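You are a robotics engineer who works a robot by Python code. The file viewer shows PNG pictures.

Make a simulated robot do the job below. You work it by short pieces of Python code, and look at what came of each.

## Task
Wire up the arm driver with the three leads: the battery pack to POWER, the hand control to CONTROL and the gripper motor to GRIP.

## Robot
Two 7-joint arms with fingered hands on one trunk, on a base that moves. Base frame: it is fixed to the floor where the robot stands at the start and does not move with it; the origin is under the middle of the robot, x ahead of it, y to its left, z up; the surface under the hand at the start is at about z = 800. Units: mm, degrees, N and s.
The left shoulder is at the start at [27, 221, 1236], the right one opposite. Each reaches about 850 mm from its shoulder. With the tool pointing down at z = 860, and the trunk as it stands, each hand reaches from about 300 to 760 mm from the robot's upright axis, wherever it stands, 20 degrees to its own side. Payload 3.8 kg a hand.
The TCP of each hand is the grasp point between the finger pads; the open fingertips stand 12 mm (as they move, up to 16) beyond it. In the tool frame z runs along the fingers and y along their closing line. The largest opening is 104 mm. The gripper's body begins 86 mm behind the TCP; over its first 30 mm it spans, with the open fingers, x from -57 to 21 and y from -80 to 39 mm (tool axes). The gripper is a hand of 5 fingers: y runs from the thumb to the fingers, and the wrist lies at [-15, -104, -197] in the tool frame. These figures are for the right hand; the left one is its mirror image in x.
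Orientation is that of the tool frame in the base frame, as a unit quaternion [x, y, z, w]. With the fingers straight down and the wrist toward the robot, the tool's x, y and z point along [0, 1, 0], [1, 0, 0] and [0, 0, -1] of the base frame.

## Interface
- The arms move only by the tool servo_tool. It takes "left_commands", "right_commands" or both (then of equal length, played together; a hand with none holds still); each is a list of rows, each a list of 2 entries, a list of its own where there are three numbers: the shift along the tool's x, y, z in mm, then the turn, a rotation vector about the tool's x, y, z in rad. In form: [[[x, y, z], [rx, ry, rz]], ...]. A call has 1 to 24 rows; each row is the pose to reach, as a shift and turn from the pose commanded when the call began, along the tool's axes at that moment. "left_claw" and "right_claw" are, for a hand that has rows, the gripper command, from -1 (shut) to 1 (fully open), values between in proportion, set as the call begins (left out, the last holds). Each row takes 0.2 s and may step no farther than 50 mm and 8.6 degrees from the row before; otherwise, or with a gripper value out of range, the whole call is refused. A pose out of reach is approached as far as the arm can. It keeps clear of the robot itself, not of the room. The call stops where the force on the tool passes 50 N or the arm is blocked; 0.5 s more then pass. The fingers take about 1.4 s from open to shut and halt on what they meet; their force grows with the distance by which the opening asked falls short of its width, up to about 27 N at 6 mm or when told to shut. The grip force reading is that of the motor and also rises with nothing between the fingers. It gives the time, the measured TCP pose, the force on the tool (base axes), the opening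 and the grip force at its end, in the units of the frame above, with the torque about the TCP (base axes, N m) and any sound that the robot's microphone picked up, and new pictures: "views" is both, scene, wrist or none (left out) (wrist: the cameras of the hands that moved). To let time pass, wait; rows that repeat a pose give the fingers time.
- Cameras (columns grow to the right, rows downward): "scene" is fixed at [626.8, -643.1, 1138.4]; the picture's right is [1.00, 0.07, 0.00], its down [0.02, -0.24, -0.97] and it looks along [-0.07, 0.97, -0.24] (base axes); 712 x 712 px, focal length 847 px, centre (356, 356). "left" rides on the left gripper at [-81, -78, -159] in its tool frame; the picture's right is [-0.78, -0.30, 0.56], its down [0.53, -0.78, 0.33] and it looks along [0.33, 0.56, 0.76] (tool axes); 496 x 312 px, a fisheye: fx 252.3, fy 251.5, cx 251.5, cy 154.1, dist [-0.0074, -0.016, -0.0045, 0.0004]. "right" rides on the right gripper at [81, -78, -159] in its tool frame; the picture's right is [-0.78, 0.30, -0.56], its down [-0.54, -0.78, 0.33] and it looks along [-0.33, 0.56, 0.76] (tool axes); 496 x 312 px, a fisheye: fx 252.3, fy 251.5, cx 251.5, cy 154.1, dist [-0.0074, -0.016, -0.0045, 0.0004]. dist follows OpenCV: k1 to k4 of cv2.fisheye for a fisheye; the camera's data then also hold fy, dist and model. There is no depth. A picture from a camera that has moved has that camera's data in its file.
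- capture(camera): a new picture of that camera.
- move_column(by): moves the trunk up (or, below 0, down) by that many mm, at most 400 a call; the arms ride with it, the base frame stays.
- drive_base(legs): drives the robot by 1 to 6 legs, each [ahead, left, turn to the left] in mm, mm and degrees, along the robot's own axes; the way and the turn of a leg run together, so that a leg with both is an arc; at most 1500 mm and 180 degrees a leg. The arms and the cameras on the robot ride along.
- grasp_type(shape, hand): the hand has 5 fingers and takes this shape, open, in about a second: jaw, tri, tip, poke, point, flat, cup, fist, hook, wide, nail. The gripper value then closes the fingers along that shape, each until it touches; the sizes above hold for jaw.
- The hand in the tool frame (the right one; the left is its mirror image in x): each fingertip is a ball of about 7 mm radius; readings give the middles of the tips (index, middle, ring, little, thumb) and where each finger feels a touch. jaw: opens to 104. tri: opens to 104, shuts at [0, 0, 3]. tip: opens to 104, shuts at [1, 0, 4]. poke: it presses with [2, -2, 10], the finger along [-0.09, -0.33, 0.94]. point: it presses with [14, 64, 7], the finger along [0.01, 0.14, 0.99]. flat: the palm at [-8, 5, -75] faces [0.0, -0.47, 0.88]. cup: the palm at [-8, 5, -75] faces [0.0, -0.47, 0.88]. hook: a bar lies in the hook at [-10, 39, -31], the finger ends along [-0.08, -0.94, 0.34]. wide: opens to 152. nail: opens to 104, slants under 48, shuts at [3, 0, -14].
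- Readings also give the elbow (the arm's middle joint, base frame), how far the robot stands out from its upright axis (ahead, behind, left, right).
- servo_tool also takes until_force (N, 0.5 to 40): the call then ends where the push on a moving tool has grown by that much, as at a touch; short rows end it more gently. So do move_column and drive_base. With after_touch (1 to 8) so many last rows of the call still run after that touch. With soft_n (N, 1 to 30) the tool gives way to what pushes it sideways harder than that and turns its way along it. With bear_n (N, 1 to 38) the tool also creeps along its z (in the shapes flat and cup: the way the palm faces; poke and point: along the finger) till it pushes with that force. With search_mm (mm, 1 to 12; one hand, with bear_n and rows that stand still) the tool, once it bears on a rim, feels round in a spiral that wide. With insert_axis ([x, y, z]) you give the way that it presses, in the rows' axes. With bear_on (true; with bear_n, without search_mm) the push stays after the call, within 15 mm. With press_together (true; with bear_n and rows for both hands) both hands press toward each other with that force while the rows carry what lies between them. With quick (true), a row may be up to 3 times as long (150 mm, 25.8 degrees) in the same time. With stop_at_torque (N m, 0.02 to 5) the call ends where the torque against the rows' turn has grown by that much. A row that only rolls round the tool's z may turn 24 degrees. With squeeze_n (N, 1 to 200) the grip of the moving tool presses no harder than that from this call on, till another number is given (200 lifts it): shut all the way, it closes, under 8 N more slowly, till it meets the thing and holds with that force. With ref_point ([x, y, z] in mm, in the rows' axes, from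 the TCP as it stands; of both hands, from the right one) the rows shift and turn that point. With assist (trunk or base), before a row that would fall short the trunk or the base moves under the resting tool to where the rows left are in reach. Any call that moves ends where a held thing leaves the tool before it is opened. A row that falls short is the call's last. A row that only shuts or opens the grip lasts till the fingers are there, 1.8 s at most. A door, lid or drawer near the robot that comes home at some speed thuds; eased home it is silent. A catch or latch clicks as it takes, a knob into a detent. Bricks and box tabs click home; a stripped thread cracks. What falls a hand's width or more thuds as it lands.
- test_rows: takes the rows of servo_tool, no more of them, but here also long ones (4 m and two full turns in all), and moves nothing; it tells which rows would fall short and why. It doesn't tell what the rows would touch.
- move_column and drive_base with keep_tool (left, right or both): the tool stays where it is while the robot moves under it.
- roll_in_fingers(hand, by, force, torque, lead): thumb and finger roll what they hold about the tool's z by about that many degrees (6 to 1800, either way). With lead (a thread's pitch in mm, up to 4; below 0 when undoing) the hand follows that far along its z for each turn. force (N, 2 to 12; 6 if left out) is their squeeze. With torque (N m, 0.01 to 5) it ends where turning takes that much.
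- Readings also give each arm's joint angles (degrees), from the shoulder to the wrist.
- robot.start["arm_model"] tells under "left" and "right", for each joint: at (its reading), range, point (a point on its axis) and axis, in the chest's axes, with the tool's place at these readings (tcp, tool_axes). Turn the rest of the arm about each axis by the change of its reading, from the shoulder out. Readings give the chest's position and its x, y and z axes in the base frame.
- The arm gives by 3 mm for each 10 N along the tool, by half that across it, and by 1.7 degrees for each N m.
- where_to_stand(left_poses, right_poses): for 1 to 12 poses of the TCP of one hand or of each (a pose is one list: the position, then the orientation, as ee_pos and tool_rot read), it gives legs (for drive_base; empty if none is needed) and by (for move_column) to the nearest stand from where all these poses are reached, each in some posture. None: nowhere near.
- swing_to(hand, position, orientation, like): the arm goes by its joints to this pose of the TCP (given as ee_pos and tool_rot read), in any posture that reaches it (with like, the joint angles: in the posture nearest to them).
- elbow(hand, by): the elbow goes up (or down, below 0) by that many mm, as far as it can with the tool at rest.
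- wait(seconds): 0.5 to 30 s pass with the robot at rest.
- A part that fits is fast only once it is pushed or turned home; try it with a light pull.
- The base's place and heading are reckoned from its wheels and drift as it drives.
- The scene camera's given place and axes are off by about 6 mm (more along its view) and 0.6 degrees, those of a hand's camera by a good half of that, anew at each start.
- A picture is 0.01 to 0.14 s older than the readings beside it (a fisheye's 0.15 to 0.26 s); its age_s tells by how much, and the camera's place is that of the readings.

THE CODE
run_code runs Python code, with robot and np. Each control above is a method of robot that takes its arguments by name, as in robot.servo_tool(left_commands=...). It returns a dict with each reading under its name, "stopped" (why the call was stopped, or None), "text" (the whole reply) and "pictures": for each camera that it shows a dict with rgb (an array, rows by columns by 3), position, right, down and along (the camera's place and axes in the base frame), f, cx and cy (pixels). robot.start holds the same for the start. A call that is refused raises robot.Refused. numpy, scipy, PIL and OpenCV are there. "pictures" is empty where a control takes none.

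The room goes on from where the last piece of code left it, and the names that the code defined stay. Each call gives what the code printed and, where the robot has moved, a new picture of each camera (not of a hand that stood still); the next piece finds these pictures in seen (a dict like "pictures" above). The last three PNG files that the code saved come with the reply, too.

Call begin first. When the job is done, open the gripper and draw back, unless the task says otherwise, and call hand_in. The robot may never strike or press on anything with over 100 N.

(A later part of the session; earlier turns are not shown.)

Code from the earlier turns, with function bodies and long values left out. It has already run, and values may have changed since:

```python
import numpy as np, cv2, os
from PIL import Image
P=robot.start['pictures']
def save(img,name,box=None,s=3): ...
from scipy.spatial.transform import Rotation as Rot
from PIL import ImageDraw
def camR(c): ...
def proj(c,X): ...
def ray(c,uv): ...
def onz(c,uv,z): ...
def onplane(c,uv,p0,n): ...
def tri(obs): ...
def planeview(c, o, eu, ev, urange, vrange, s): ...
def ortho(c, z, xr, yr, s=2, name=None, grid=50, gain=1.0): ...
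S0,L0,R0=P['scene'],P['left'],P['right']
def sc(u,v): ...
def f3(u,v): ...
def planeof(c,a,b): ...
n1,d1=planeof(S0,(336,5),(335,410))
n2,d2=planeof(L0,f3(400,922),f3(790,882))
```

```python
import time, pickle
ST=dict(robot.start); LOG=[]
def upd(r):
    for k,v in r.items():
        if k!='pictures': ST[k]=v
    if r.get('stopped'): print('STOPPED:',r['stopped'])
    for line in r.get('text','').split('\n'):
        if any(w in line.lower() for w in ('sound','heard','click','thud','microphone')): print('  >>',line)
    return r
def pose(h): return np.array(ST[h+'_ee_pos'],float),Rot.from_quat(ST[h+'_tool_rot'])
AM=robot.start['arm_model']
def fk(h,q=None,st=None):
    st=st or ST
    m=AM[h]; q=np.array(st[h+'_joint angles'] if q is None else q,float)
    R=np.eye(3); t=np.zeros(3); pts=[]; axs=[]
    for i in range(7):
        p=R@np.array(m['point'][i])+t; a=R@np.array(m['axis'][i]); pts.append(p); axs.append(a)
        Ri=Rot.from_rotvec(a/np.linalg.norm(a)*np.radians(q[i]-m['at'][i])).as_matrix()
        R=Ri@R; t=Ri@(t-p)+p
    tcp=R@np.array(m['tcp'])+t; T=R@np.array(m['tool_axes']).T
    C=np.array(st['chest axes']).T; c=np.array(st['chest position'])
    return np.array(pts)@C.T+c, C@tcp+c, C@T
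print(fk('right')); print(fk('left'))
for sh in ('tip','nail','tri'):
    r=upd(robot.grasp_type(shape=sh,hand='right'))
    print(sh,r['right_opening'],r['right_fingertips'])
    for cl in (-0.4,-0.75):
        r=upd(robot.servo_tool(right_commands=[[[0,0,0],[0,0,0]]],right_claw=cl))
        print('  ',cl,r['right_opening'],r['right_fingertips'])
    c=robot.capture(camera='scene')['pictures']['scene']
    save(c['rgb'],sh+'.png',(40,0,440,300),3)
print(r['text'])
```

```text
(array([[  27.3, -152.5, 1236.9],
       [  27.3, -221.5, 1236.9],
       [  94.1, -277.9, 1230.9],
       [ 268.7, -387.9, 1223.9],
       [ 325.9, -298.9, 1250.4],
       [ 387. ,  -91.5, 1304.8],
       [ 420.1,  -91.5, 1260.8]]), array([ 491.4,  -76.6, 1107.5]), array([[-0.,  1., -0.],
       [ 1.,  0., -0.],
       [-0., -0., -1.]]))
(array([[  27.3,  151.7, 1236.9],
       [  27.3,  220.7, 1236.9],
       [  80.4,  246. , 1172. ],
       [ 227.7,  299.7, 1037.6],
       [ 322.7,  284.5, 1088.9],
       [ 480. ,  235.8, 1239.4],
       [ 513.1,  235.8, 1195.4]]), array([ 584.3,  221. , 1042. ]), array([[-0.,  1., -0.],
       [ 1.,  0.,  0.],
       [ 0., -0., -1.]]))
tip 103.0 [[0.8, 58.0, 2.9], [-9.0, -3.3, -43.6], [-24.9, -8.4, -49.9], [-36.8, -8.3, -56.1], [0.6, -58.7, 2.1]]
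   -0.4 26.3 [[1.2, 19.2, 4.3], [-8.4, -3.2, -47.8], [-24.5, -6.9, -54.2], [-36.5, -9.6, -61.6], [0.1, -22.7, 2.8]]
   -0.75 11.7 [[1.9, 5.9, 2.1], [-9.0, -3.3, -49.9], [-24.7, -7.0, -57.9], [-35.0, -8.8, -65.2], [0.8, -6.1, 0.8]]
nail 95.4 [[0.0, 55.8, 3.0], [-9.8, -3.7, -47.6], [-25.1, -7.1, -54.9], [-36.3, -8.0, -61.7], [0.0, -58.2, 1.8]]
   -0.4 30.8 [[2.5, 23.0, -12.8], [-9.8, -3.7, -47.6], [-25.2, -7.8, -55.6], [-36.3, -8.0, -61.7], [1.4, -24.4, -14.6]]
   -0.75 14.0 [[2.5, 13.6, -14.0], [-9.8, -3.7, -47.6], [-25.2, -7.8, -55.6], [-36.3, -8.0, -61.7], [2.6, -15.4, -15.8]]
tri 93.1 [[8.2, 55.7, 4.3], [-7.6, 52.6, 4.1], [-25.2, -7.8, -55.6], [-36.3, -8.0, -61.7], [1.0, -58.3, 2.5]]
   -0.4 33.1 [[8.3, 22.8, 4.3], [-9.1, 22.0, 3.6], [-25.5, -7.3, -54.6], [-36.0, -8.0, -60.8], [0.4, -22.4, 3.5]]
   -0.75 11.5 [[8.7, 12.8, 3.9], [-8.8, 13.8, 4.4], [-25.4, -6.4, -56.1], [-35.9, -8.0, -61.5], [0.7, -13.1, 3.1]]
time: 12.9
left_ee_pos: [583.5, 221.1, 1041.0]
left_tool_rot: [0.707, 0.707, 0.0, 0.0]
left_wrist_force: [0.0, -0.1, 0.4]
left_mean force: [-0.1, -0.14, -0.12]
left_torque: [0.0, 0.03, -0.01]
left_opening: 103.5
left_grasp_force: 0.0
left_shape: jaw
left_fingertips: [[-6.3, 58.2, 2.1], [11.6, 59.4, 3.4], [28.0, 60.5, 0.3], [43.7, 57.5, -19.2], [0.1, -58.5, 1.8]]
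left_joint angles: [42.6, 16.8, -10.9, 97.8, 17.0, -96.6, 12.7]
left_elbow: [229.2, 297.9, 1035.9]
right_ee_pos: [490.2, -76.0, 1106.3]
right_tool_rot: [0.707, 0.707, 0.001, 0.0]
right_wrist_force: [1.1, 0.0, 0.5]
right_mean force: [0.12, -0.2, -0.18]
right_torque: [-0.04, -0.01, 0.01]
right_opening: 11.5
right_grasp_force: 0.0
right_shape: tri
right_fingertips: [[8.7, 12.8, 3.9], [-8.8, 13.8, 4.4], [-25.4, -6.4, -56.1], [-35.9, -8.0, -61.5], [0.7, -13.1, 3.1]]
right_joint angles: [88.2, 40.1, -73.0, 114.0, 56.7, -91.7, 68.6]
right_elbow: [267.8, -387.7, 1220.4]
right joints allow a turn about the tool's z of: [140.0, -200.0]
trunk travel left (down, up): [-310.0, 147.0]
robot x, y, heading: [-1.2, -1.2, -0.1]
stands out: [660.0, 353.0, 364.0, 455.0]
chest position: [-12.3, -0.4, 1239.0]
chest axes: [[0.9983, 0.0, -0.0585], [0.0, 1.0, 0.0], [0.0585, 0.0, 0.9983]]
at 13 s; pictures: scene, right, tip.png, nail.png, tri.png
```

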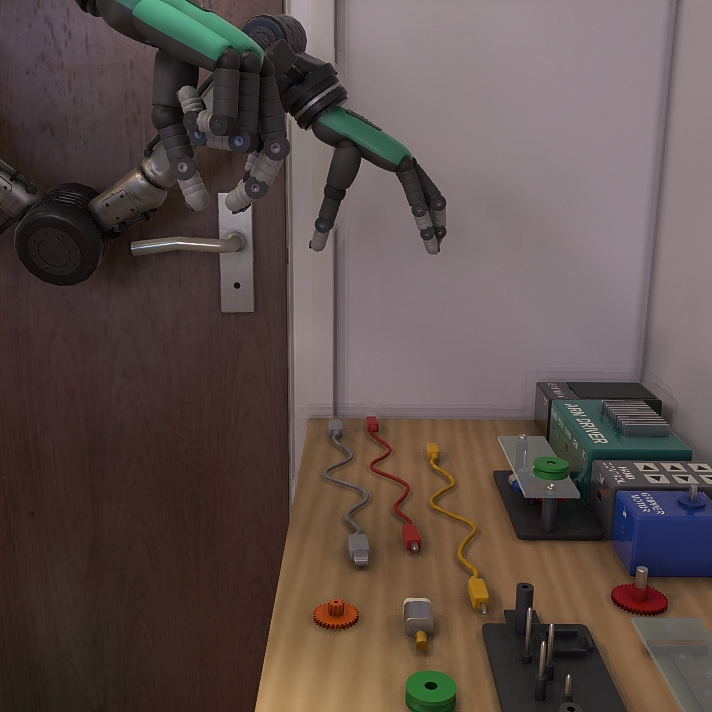

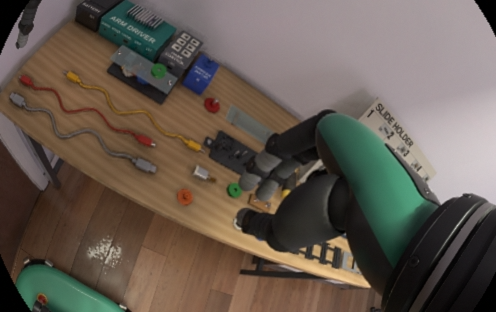

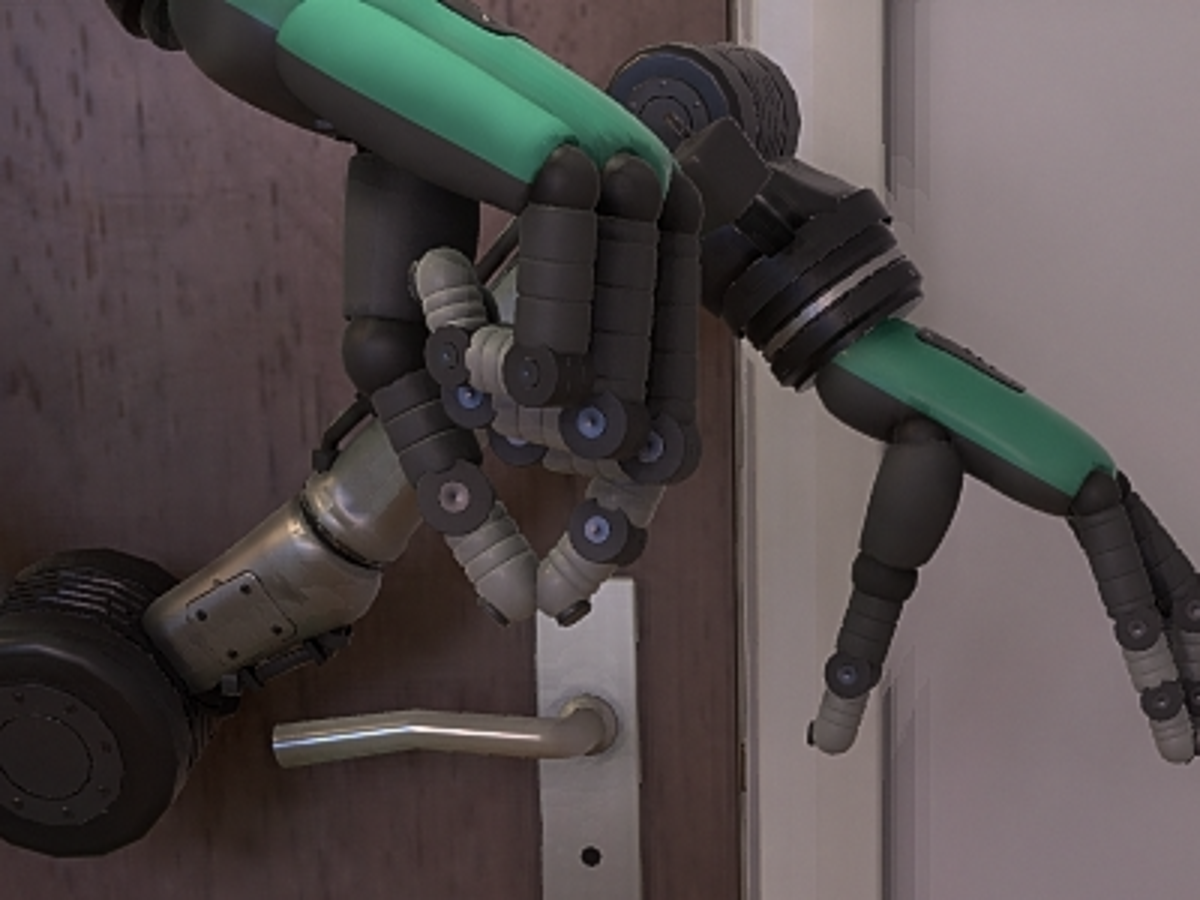

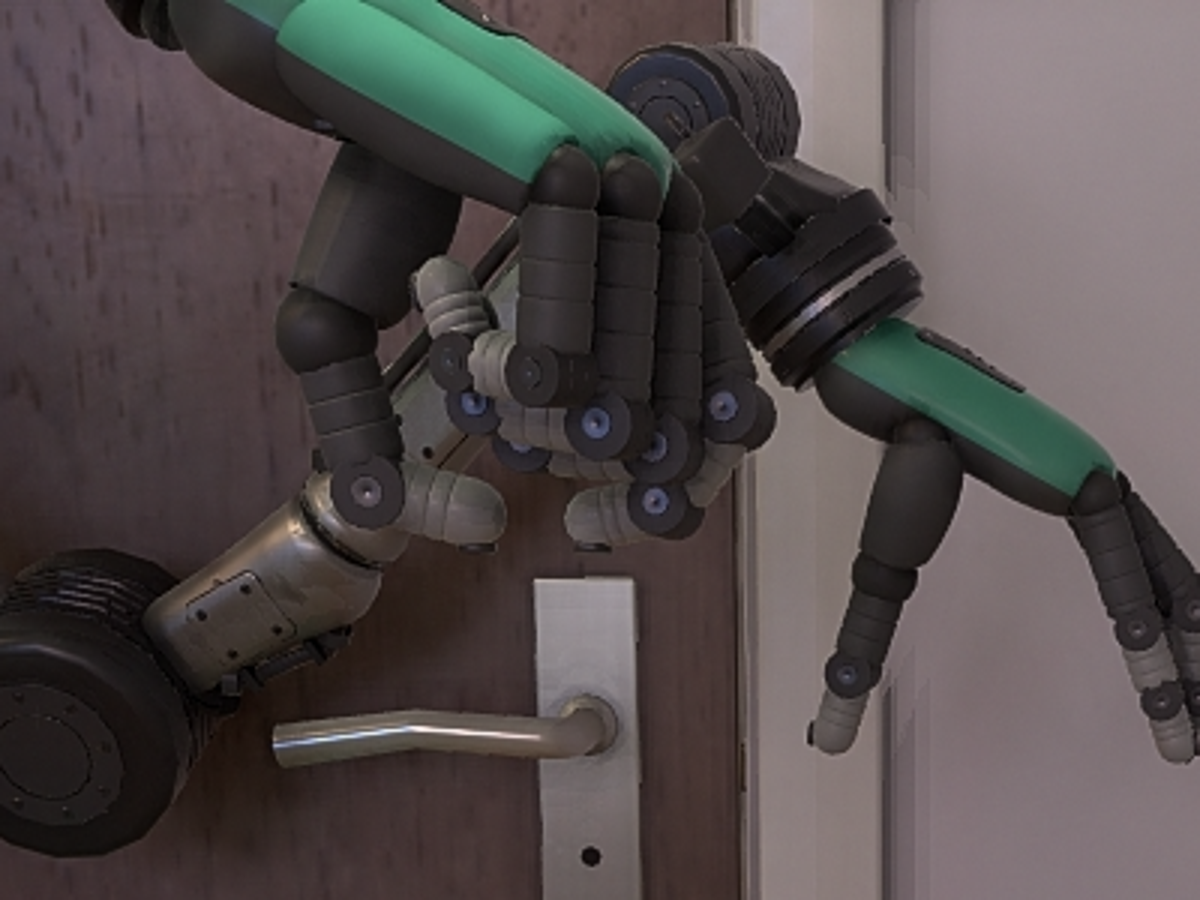

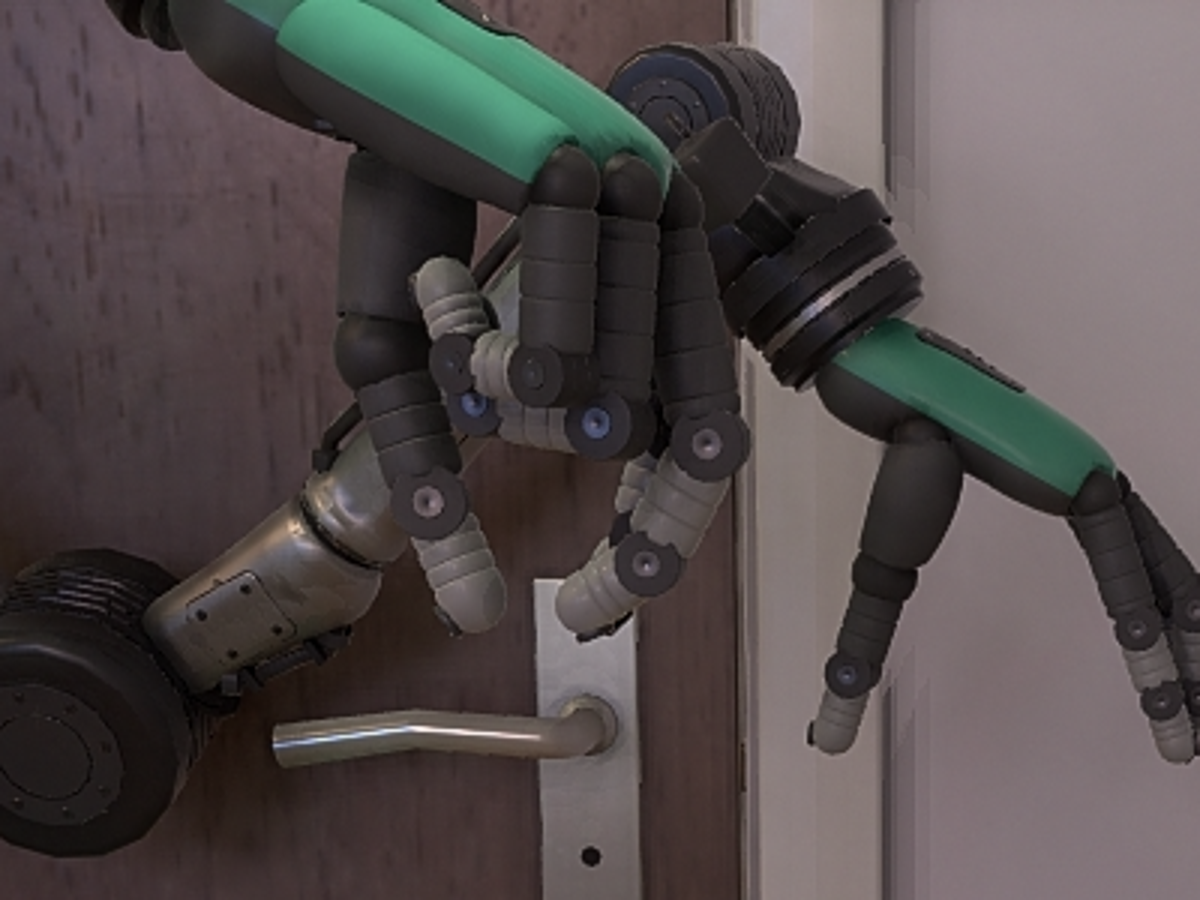

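```python
EZ=np.array([0,0,1.])
def Rdown(yaw=0):
    return Rot.from_euler('z',yaw,degrees=True)*Rot.from_matrix(np.array([[0,1,0],[1,0,0],[0,0,-1.]]).T)
def mkrows(h,way,step=30,astep=7,hold=0):
    p0,R0=pose(h); rows=[]; pa,Ra=p0,R0
    for p,R in way:
        p=np.array(pa if p is None else p,float); R=Ra if R is None else R
        rv=(Ra.inv()*R).as_rotvec()
        n=max(1,int(np.ceil(max(np.linalg.norm(p-pa)/step,np.degrees(np.linalg.norm(rv))/astep))))
        for i in range(1,n+1):
            pi=pa+(p-pa)*i/n; Ri=Ra*Rot.from_rotvec(rv*i/n)
            rows.append([R0.inv().apply(pi-p0).tolist(),(R0.inv()*Ri).as_rotvec().tolist()])
        pa,Ra=p,R
    rows+= [rows[-1]]*hold
    return rows,(pa,Ra)
def show(h):
    p,R=pose(h)
    print(h,'p',p,'elb',np.array(ST[h+'_elbow']),'q',np.array(ST[h+'_joint angles']),'F',np.array(ST[h+'_wrist_force']),'open',ST[h+'_opening'],'gf',ST[h+'_grasp_force'])
def go(h,p=None,R=None,step=30,astep=7,claw=None,quiet=False,hold=0,**kw):
    p0,R0=pose(h); p=p0 if p is None else np.array(p,float); R=R0 if R is None else R
    for it in range(12):
        rows,_=mkrows(h,[(p,R)],step,astep,hold)
        last=len(rows)<=24
        a={h+'_commands':rows[:24]}
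        if claw is not None: a[h+'_claw']=claw
        r=upd(robot.servo_tool(**a,**kw))
        if r['stopped'] or last: break
    pp,RR=pose(h); e=np.linalg.norm(pp-p); ea=np.degrees((RR.inv()*R).magnitude())
    if not quiet or e>2 or ea>1: show(h); print('   err',pp-p,round(ea,2))
    return r
def test(h,way,step=60,astep=15):
    rows,_=mkrows(h,way,step,astep)
    r=robot.test_rows(**{h+'_commands':rows[:24]}); print(len(rows),r['text'])
def cap(n):
    return robot.capture(camera=n)['pictures'][n]
upd(robot.grasp_type(shape='fist',hand='right'))
test('right',[((400,-300,1120),Rdown(-100))])
```

```text
7 every row is in reach
right fingertips at the last pose, as now bent (base frame): [[407.0, -295.0, 1175.0], [392.0, -291.0, 1177.0], [378.0, -285.0, 1178.0], [366.0, -284.0, 1183.0], [418.0, -324.0, 1140.0]]
at 15 s; pictures: scene, right
```

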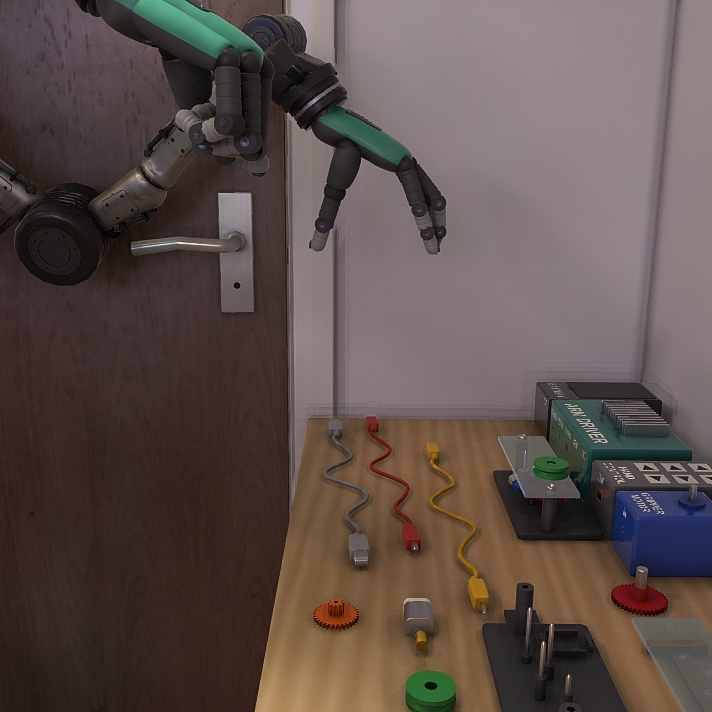

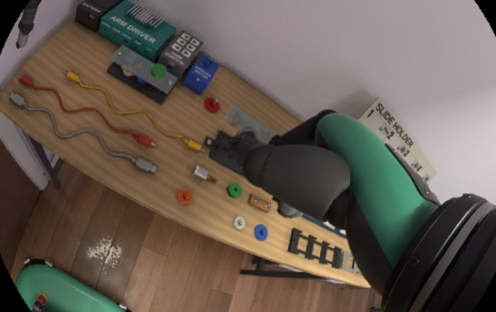

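```python
go('right',(450,-380,1120),Rdown(-90))
R1=cap('right'); save(R1['rgb'],'a.png',None,3)
ortho(R1,800,(450,1000),(-800,100),1.6,'b.png')
ortho(R1,0,(-400,900),(-1400,400),0.8,'c.png',grid=100)
```

```text
right p [ 451.6 -380.5 1119.3] elb [ 167.6 -471.4 1296.2] q [ 117.8   63.5 -106.3  106.1   71.8 -115.7  123.5] F [-0.1 -0.1  0.7] open 0.4 gf 0.1
   err [ 1.6 -0.5 -0.7] 0.16
at 18 s; pictures: scene, right, a.png, b.png, c.png
```

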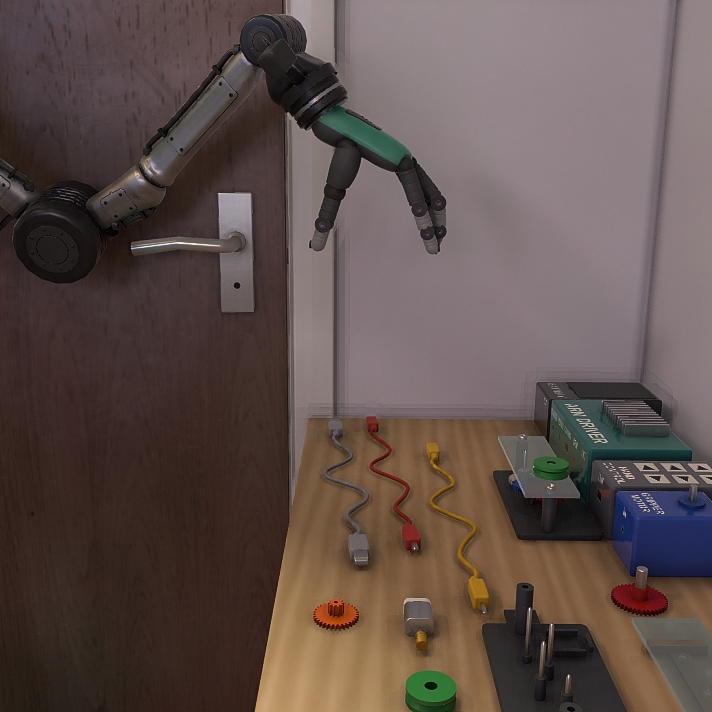

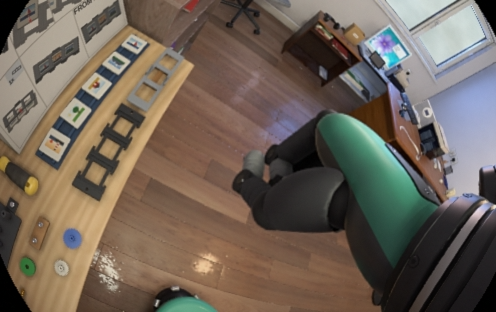

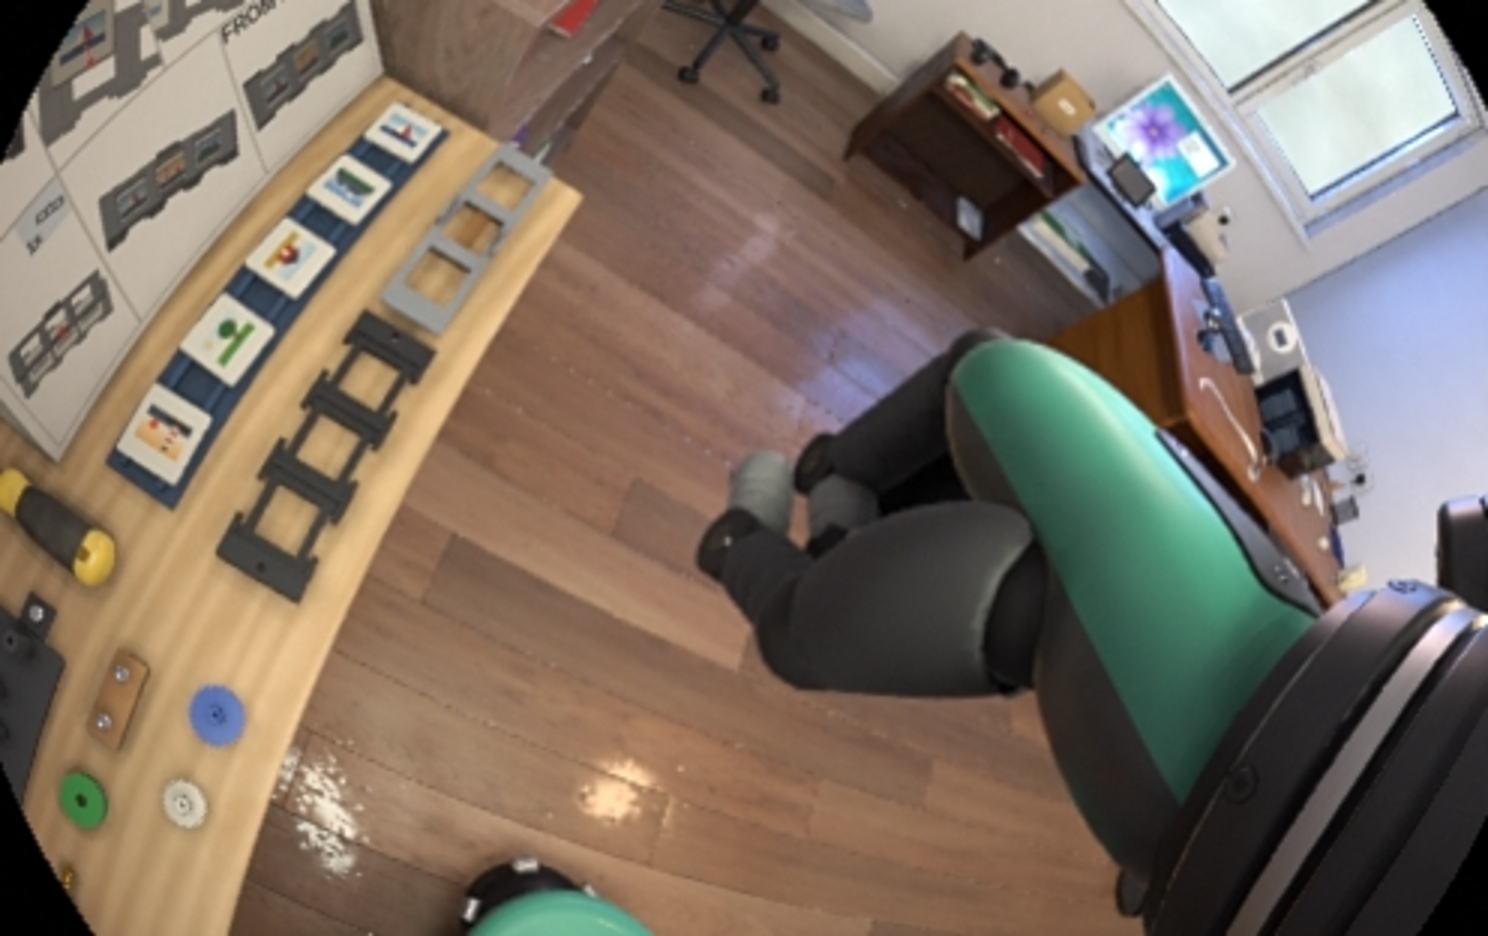

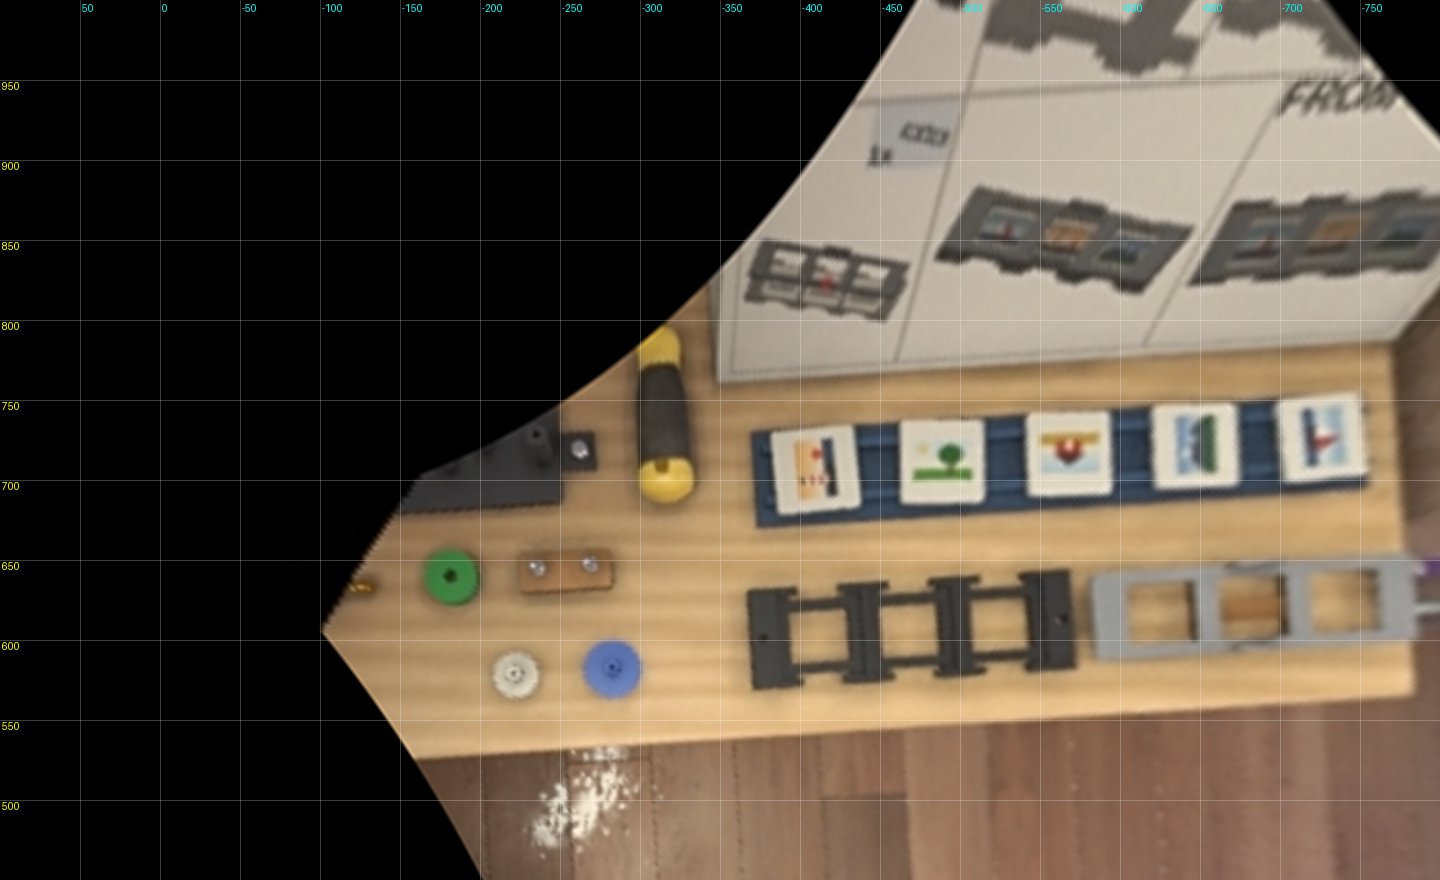

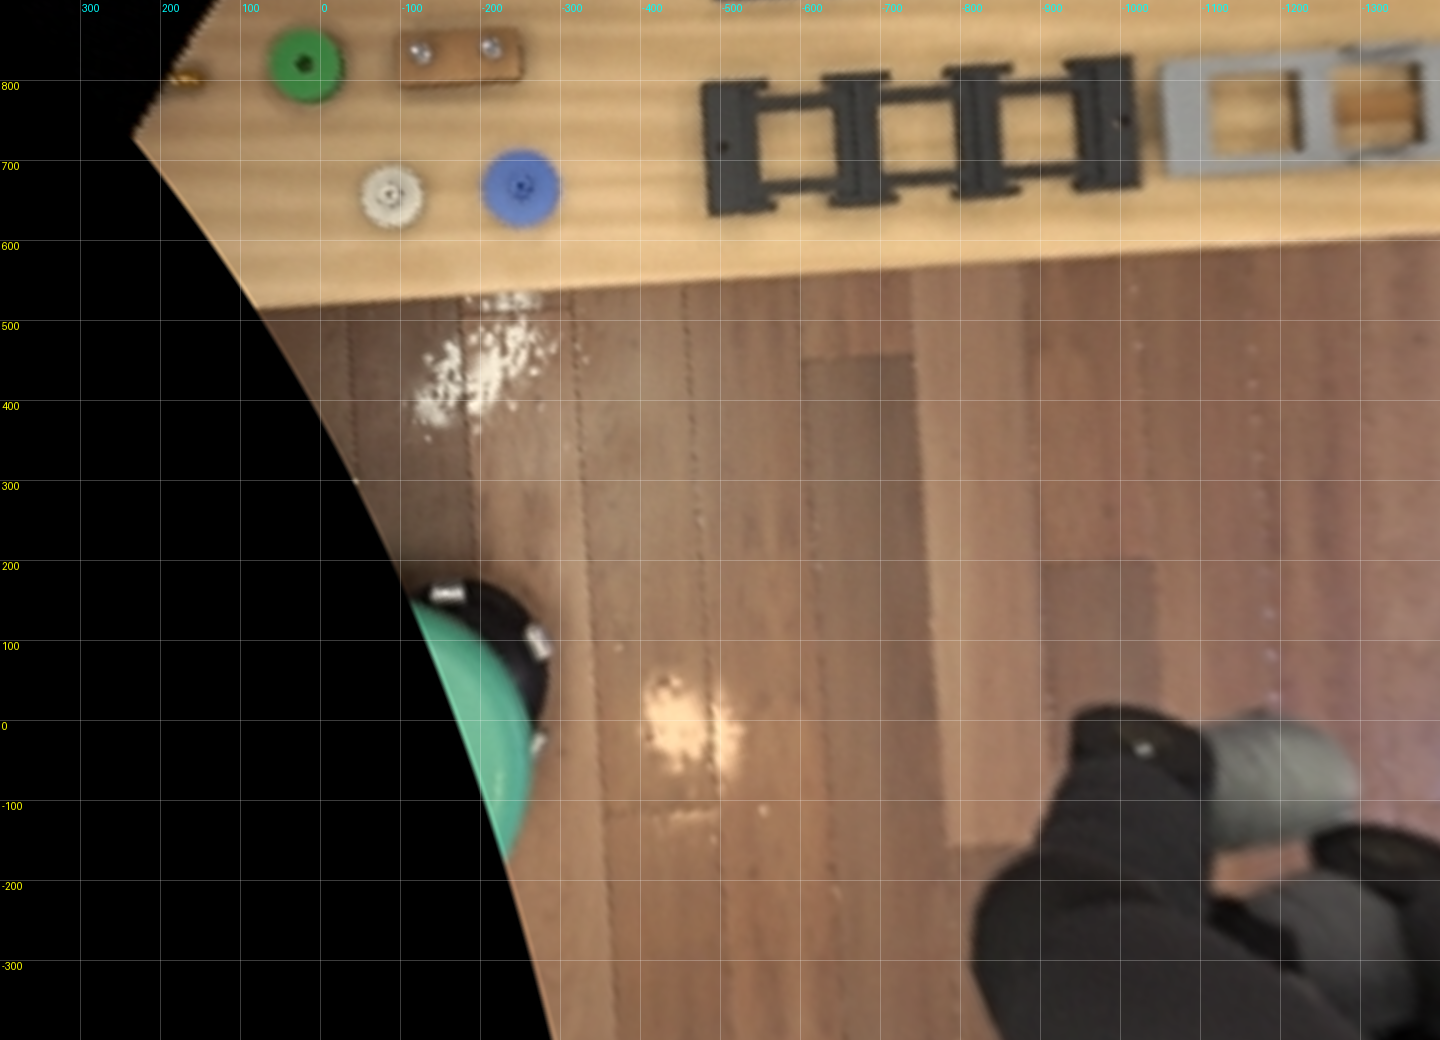

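```python
from scipy.optimize import least_squares
def rv2m(v):
    return cv2.Rodrigues(np.asarray(v,float))[0]
AMn={h:(np.array(AM[h]['point']),np.array(AM[h]['axis'])/np.linalg.norm(AM[h]['axis'],axis=1)[:,None],np.array(AM[h]['at']),np.array(AM[h]['tcp']),np.array(AM[h]['tool_axes']).T,np.array(AM[h]['range'])) for h in ('left','right')}
def fkc(h,q,c,C):
    Pt,Ax,at,tcp,T,_=AMn[h]; R=np.eye(3); t=np.zeros(3); pts=[]
    for i in range(7):
        pts.append(R@Pt[i]+t)
        Ri=rv2m(Ax[i]*np.radians(q[i]-at[i])); t=t+R@(Pt[i]-Ri@Pt[i]); R=R@Ri
    return np.array(pts)@C.T+c, C@(R@tcp+t)+c, C@R@T
def ik(h,p,R,c,C,q0,el=None,w=0.02):
    rg=AMn[h][5]; Rm=R.as_matrix()
    def f(q):
        pts,t,T=fkc(h,q,c,C)
        e=[t-p,cv2.Rodrigues(Rm.T@T)[0].ravel()*300,(q-q0)*0.002]
        if el is not None: e.append((pts[3]-el)*w)
        return np.concatenate(e)
    s=least_squares(f,np.clip(q0,rg[:,0]+3.1,rg[:,1]-3.1),bounds=(rg[:,0]+3,rg[:,1]-3),max_nfev=40)
    pts,t,T=fkc(h,s.x,c,C)
    return s.x,np.linalg.norm(s.fun[:6]),pts
def Rplug(h,yaw,tilt=0,flip=False):
    d=np.array([np.cos(np.radians(yaw)),np.sin(np.radians(yaw)),0]); a=np.radians(tilt)
    z=d*np.sin(a)-EZ*np.cos(a); y=np.cross(EZ,d)*(1 if h=='left' else -1)*(-1 if flip else 1)
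    return Rot.from_matrix(np.array([np.cross(y,z),y,z]).T)
C0=np.array(robot.start['chest axes']).T; c0=np.array(robot.start['chest position'])
qL=np.array(robot.start['left_joint angles'])
poses={'pickG':((585,5,808),Rplug('left',-88)),'pickY':((683,-68,808),Rplug('left',-88)),'pickYup':((683,-68,900),Rplug('left',-88)),
'bat':((770,325,825),Rplug('left',2,10)),'batup':((740,325,900),Rplug('left',2,10)),'ctl':((775,210,825),Rplug('left',2,10)),'hc':((785,80,825),Rplug('left',2,10)),'mot':((790,5,825),Rplug('left',2,10)),'motup':((750,5,900),Rplug('left',2,10)),
'farR':((578,330,808),Rplug('left',92)),'farY':((655,245,808),Rplug('left',92)),'farG':((535,315,808),Rplug('left',92))}
for bx,by,bz in [(200,-150,0),(250,-200,0),(250,-200,100),(250,-100,100)]:
    print(bx,by,bz)
    c=c0+[bx,by,bz]
    for k,(p,R) in poses.items():
        q,e,pts=ik('left',np.array(p,float),R,c,C0,qL,el=c+[200,330,-100],w=0.01)
        print('  ',k,round(e,1),np.round(q),pts[3])
```

```text
200 -150 0
   pickG 0.1 [ 21.  53. -58. 123.   7. -70.  70.] [ 301.5  288.6 1054.8]
   pickY 0.1 [ 34.  31. -59. 101.  10. -72.  62.] [ 372.9  200.7 1017.7]
   pickYup 0.1 [ 40.  34. -55. 112.  18. -84.  60.] [ 395.3  211.6 1041.8]
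   bat 0.1 [ 36.  26. -13.  61.  -9. -84.  95.] [ 396.7  192.4 1030.4]
   batup 0.0 [ 32.  33. -11.  81.  -2. -97.  92.] [ 370.7  225.9 1033.2]
   ctl 0.1 [ 37.  19. -22.  67. -11. -94. 104.] [ 404.5  156.1 1019.1]
   hc 0.0 [  48.   14.  -46.   60.    2. -100.  122.] [ 445.8  119.4 1047.1]
   mot 0.1 [  52.    3.  -49.   50.    0. -101.  126.] [ 461.5   61.4 1060.3]
   motup 0.0 [  37.   -8.  -20.   75.  -36. -112.  103.] [ 408.7   19.2 1012. ]
   farR 21.4 [  65.   60.  -88.   67.   90.  -99. -169.] [ 377.4  309.9 1157. ]
   farY 13.6 [  68.   41.  -87.   49.   90. -103. -169.] [ 445.4  239.9 1137.2]
   farG 0.2 [  59.   66.  -83.   75.   90.  -99. -169.] [ 348.7  325.9 1157.6]
250 -200 0
   pickG 0.1 [ 18.  69. -62. 132.   4. -63.  80.] [ 323.4  284.  1115.9]
   pickY 0.0 [ 28.  45. -59. 114.  10. -70.  66.] [ 385.3  208.2 1038.7]
   pickYup 0.1 [ 31.  46. -50. 125.  19. -83.  61.] [ 396.   213.7 1050.4]
   bat 0.1 [ 26.  35.  -9.  72.  -1. -84.  93.] [ 397.3  184.1 1024.6]
   batup 0.0 [ 20.  37.   1.  89.  -1. -96.  87.] [ 373.8  195.3 1021.6]
   ctl 0.0 [ 25.  24. -12.  81. -11. -94.  99.] [402.3 133.5 996.5]
   hc 0.0 [  34.   21.  -35.   80.   -4. -104.  116.] [ 440.4  111.1 1010.3]
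   mot 0.0 [  36.   10.  -36.   74.  -11. -107.  118.] [ 455.4   55.9 1006.3]
   motup 0.0 [  24.   -7.  -14.   94.  -43. -112.   93.] [406.3 -22.3 976.8]
   farR 35.0 [  65.   71.  -92.   76.   90.  -95. -169.] [ 386.4  286.5 1176.9]
   farY 13.2 [  66.   53.  -86.   61.   90. -101. -169.] [ 453.1  237.8 1146.8]
   farG 17.9 [  59.   77.  -88.   84.   90.  -94. -169.] [ 357.5  297.9 1183.6]
250 -200 100
   pickG 0.3 [ 13.  58. -65. 114.  -7. -53.  83.] [ 318.9  255.  1165.2]
   pickY 0.1 [ 22.  38. -61.  97.   1. -57.  68.] [ 371.9  178.6 1108.3]
   pickYup 0.1 [ 26.  44. -58. 113.   9. -70.  65.] [ 380.8  204.6 1132.9]
   bat 0.1 [ 29.  24.  -3.  51. -15. -67.  95.] [ 418.8  138.2 1108.2]
   batup 0.0 [ 18.  37.  -8.  77.   0. -82.  97.] [ 367.4  192.2 1116.4]
   ctl 0.0 [ 26.  20. -16.  63. -14. -79. 106.] [ 409.2  113.5 1091.6]
   hc 0.1 [ 30.  10. -26.  61. -18. -88. 116.] [ 430.3   60.2 1089.6]
   mot 0.1 [ 38.   8. -44.  54.  -7. -92. 128.] [ 462.1   40.1 1109.7]
   motup 0.1 [  26.   10.  -32.   82.  -18. -107.  117.] [ 414.4   54.  1079.5]
   farR 51.7 [  58.   61.  -97.   64.   90.  -83. -169.] [ 412.2  261.4 1237. ]
   farY 38.3 [  59.   46.  -92.   51.   90.  -89. -169.] [ 464.2  208.3 1210.3]
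   farG 32.7 [  55.   65.  -96.   71.   90.  -81. -169.] [ 391.   274.1 1242.2]
250 -100 100
   pickG 0.0 [ 21.  43. -74. 111.  -9. -66.  84.] [ 355.3  299.6 1117.7]
   pickY 0.1 [ 27.  23. -66.  90.  -4. -65.  72.] [ 400.2  208.7 1085.3]
   pickYup 0.1 [ 35.  29. -68. 105.   5. -78.  71.] [ 427.8  236.  1112.9]
   bat 0.1 [ 24.  19. -10.  63. -17. -77. 103.] [ 403.1  210.  1087.2]
   batup 0.1 [ 17.  30. -14.  86.  -6. -92. 103.] [ 367.9  259.7 1094.8]
   ctl 0.0 [ 28.  15. -27.  65. -14. -87. 116.] [ 418.6  185.1 1087.8]
   hc 0.1 [ 38.   4. -43.  53. -10. -93. 129.] [ 460.1  122.5 1107.3]
   mot 0.1 [ 47.  -6. -54.  36.  -2. -90. 137.] [ 488.7   64.7 1141.2]
   motup 0.3 [  38.    4.  -49.   71.   -7. -111.  132.] [ 457.9  116.6 1105.6]
   farR 1.8 [  53.   54.  -89.   64.   90.  -88. -169.] [ 426.8  340.6 1212.7]
   farY 0.0 [  59.   34.  -90.   45.   92.  -92. -168.] [ 489.4  261.7 1191. ]
   farG 0.0 [  51.   61.  -91.   76.   90.  -84. -163.] [ 401.6  361.9 1225. ]
at 18 s; pictures: none, as the robot has not moved
```

```python
r=upd(robot.drive_base(legs=[[0,-170,0]])); print(r['robot x, y, heading'])
r=upd(robot.move_column(by=70)); show('left'); show('right'); print(r['chest position'],r['chest axes'])
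pl,Rl=pose('left')
go('left',(440,60,1030),Rdown(0))
go('right',(380,-480,1080),Rdown(0))
```

```text
[-1.3, -172.2, -0.0]
left p [ 583.5   47.6 1110.6] elb [ 219.5  125.4 1113.1] q [ 41.2  16.5 -11.6  94.4  16.8 -94.3  12.3] F [ 0.  -0.4 -0.2] open 103.8 gf 0.1
right p [ 450.7 -553.6 1189.1] elb [ 165.9 -637.7 1367.3] q [ 113.6   61.9 -105.4  103.5   70.9 -115.1  122.7] F [-1.2  0.7  0.3] open 0.4 gf 0.1
[-24.9, -173.8, 1313.2] [[0.9999, -0.0004, -0.0155], [0.0004, 1.0, 0.0002], [0.0155, -0.0002, 0.9999]]
left p [ 440.7   59.1 1029.9] elb [  75.3  157.1 1046.7] q [  7.2  22.5  -3.9 126.7  17.  -92.6  16.3] F [-0.7 -0.3  0. ] open 103.8 gf 0.0
   err [ 0.7 -0.9 -0.1] 0.18
right p [ 379.1 -479.1 1081.1] elb [  10.  -686.9 1300.9] q [ 102.1   97.1 -107.9  137.8   56.9  -59.6   49.3] F [-0.3 -0.3 -0.2] open 0.4 gf 0.1
   err [-0.9  0.9  1.1] 0.26
at 26 s; pictures: scene, right, left
```

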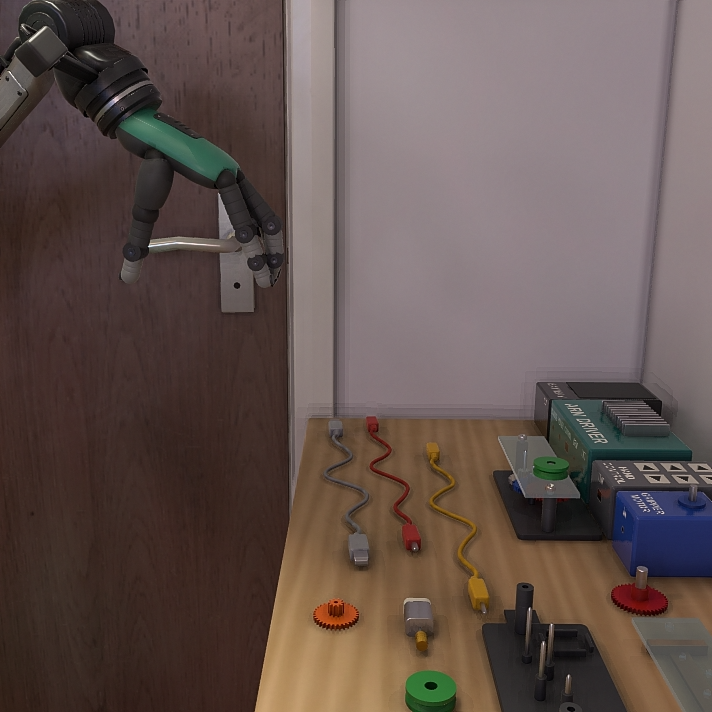

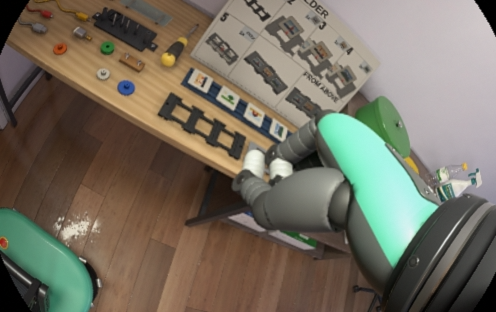

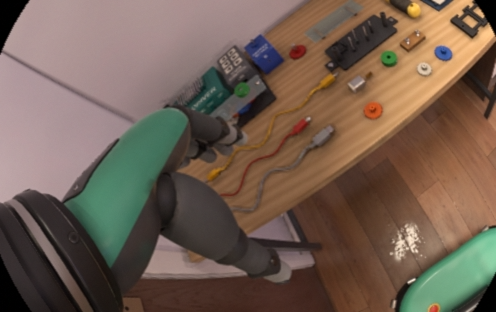

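```python
r=upd(robot.drive_base(legs=[[235,0,0]])); print(r['robot x, y, heading'],r['stands out'],r['chest position'])
show('left'); show('right')
upd(robot.grasp_type(shape='fist',hand='left'))
def Rpitch(yaw,pitch):  # fingers pitched forward from straight down
    return Rot.from_euler('z',yaw,degrees=True)*Rot.from_euler('y',-pitch,degrees=True)*Rdown(0)
test('left',[((780,280,930),Rpitch(0,35))])
```

```text
[232.6, -174.2, -0.1] [519.0, 377.0, 398.0, 583.0] [210.6, -173.4, 1312.3]
left p [ 674.9   60.3 1030.5] elb [ 309.2  160.4 1045. ] q [  7.5  22.5  -4.  126.5  17.1 -92.9  16.3] F [ 0.   0.2 -0.2] open 103.8 gf 0.0
right p [ 615.  -479.  1080.7] elb [ 241.5 -686.7 1302. ] q [ 102.1   97.1 -107.9  137.6   57.   -59.6   49.2] F [ 0.1 -0.3 -0.4] open 0.4 gf 0.1
5 every row is in reach
left fingertips at the last pose, as now bent (base frame): [[744.0, 274.0, 973.0], [744.0, 289.0, 969.0], [738.0, 305.0, 973.0], [737.0, 317.0, 976.0], [786.0, 258.0, 958.0]]
at 29 s; pictures: scene, right, left
```

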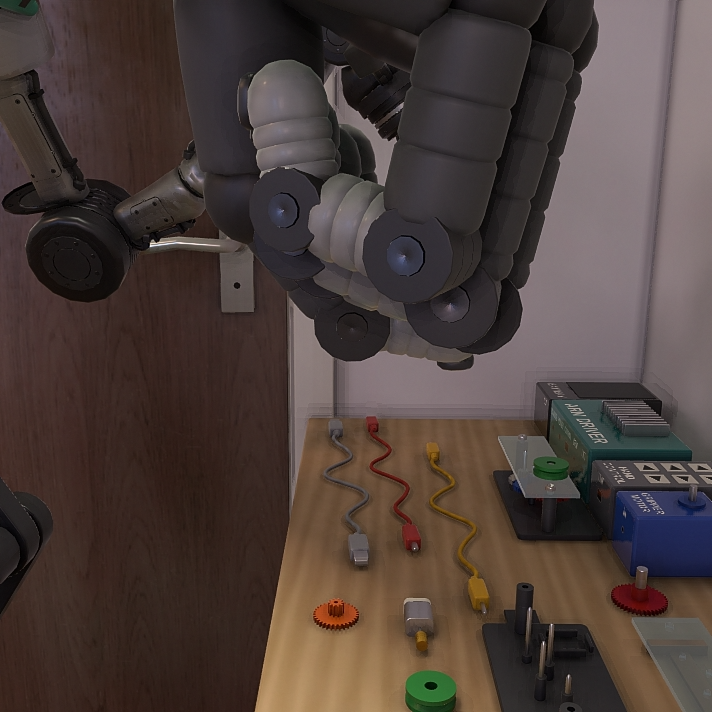

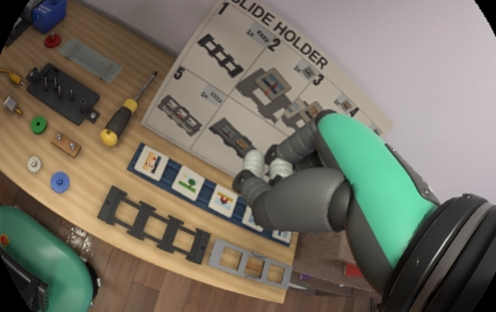

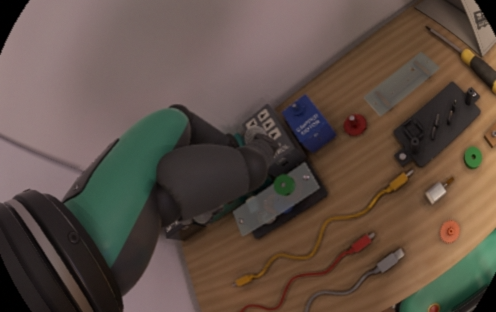

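```python
go('right',(500,-600,1000),Rdown(0))
go('left',(730,170,980),Rpitch(0,20))
go('left',(790,290,920),Rpitch(0,35))
L1=cap('left')
save(L1['rgb'],'a.png',None,3)
def face(c,x0,yr,zr,s,name,gain=1.3,ang=2.7):
    a=np.radians(ang); eu=np.array([np.sin(a),-np.cos(a),0])
    img=planeview(c,[x0,200,0],eu,[0,0,-1],(200-yr[1],200-yr[0]),(-zr[1],-zr[0]),s)
    img=np.clip(img*gain,0,255).astype(np.uint8); im=Image.fromarray(img); d=ImageDraw.Draw(im,'RGBA')
    for y in np.arange(np.ceil(yr[0]/20)*20,yr[1],20):
        u=(yr[1]-y)*s; d.line([(u,0),(u,10)],fill=(255,255,255,200)); d.text((u+2,2),str(int(y)),fill=(0,255,255))
    for z in np.arange(np.ceil(zr[0]/10)*10,zr[1],10):
        v=(zr[1]-z)*s; d.line([(0,v),(10,v)],fill=(255,255,255,200)); d.text((2,v),str(int(z)),fill=(255,255,0))
    if name: im.save(name)
    return im
face(L1,795,(-30,390),(780,890),3.5,'b.png')
```

```text
right p [ 501.6 -599.7  998.7] elb [  83.2 -637.6 1301.7] q [  89.6  128.9 -113.2  135.9   63.4  -36.4   15.1] F [-0.5  0.6  1.3] open 0.4 gf 0.0
   err [ 1.6  0.3 -1.3] 0.18
left p [729.7 171.  980.6] elb [ 246.4  179.  1045.5] q [ -5.7  25.8  10.5 113.6  26.7 -52.2   1.6] F [-0.4 -0.6  0. ] open 96.0 gf 0.1
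   err [-0.3  1.   0.6] 0.12
left p [789.6 288.7 919.6] elb [ 277.3  251.1 1102.8] q [  0.9  44.   -3.1  78.5  79.8  -9.5 -36.4] F [-0.5  0.2 -0.2] open 96.0 gf 0.1
   err [-0.4 -1.3 -0.4] 0.31
at 35 s; pictures: scene, right, left, a.png, b.png
```

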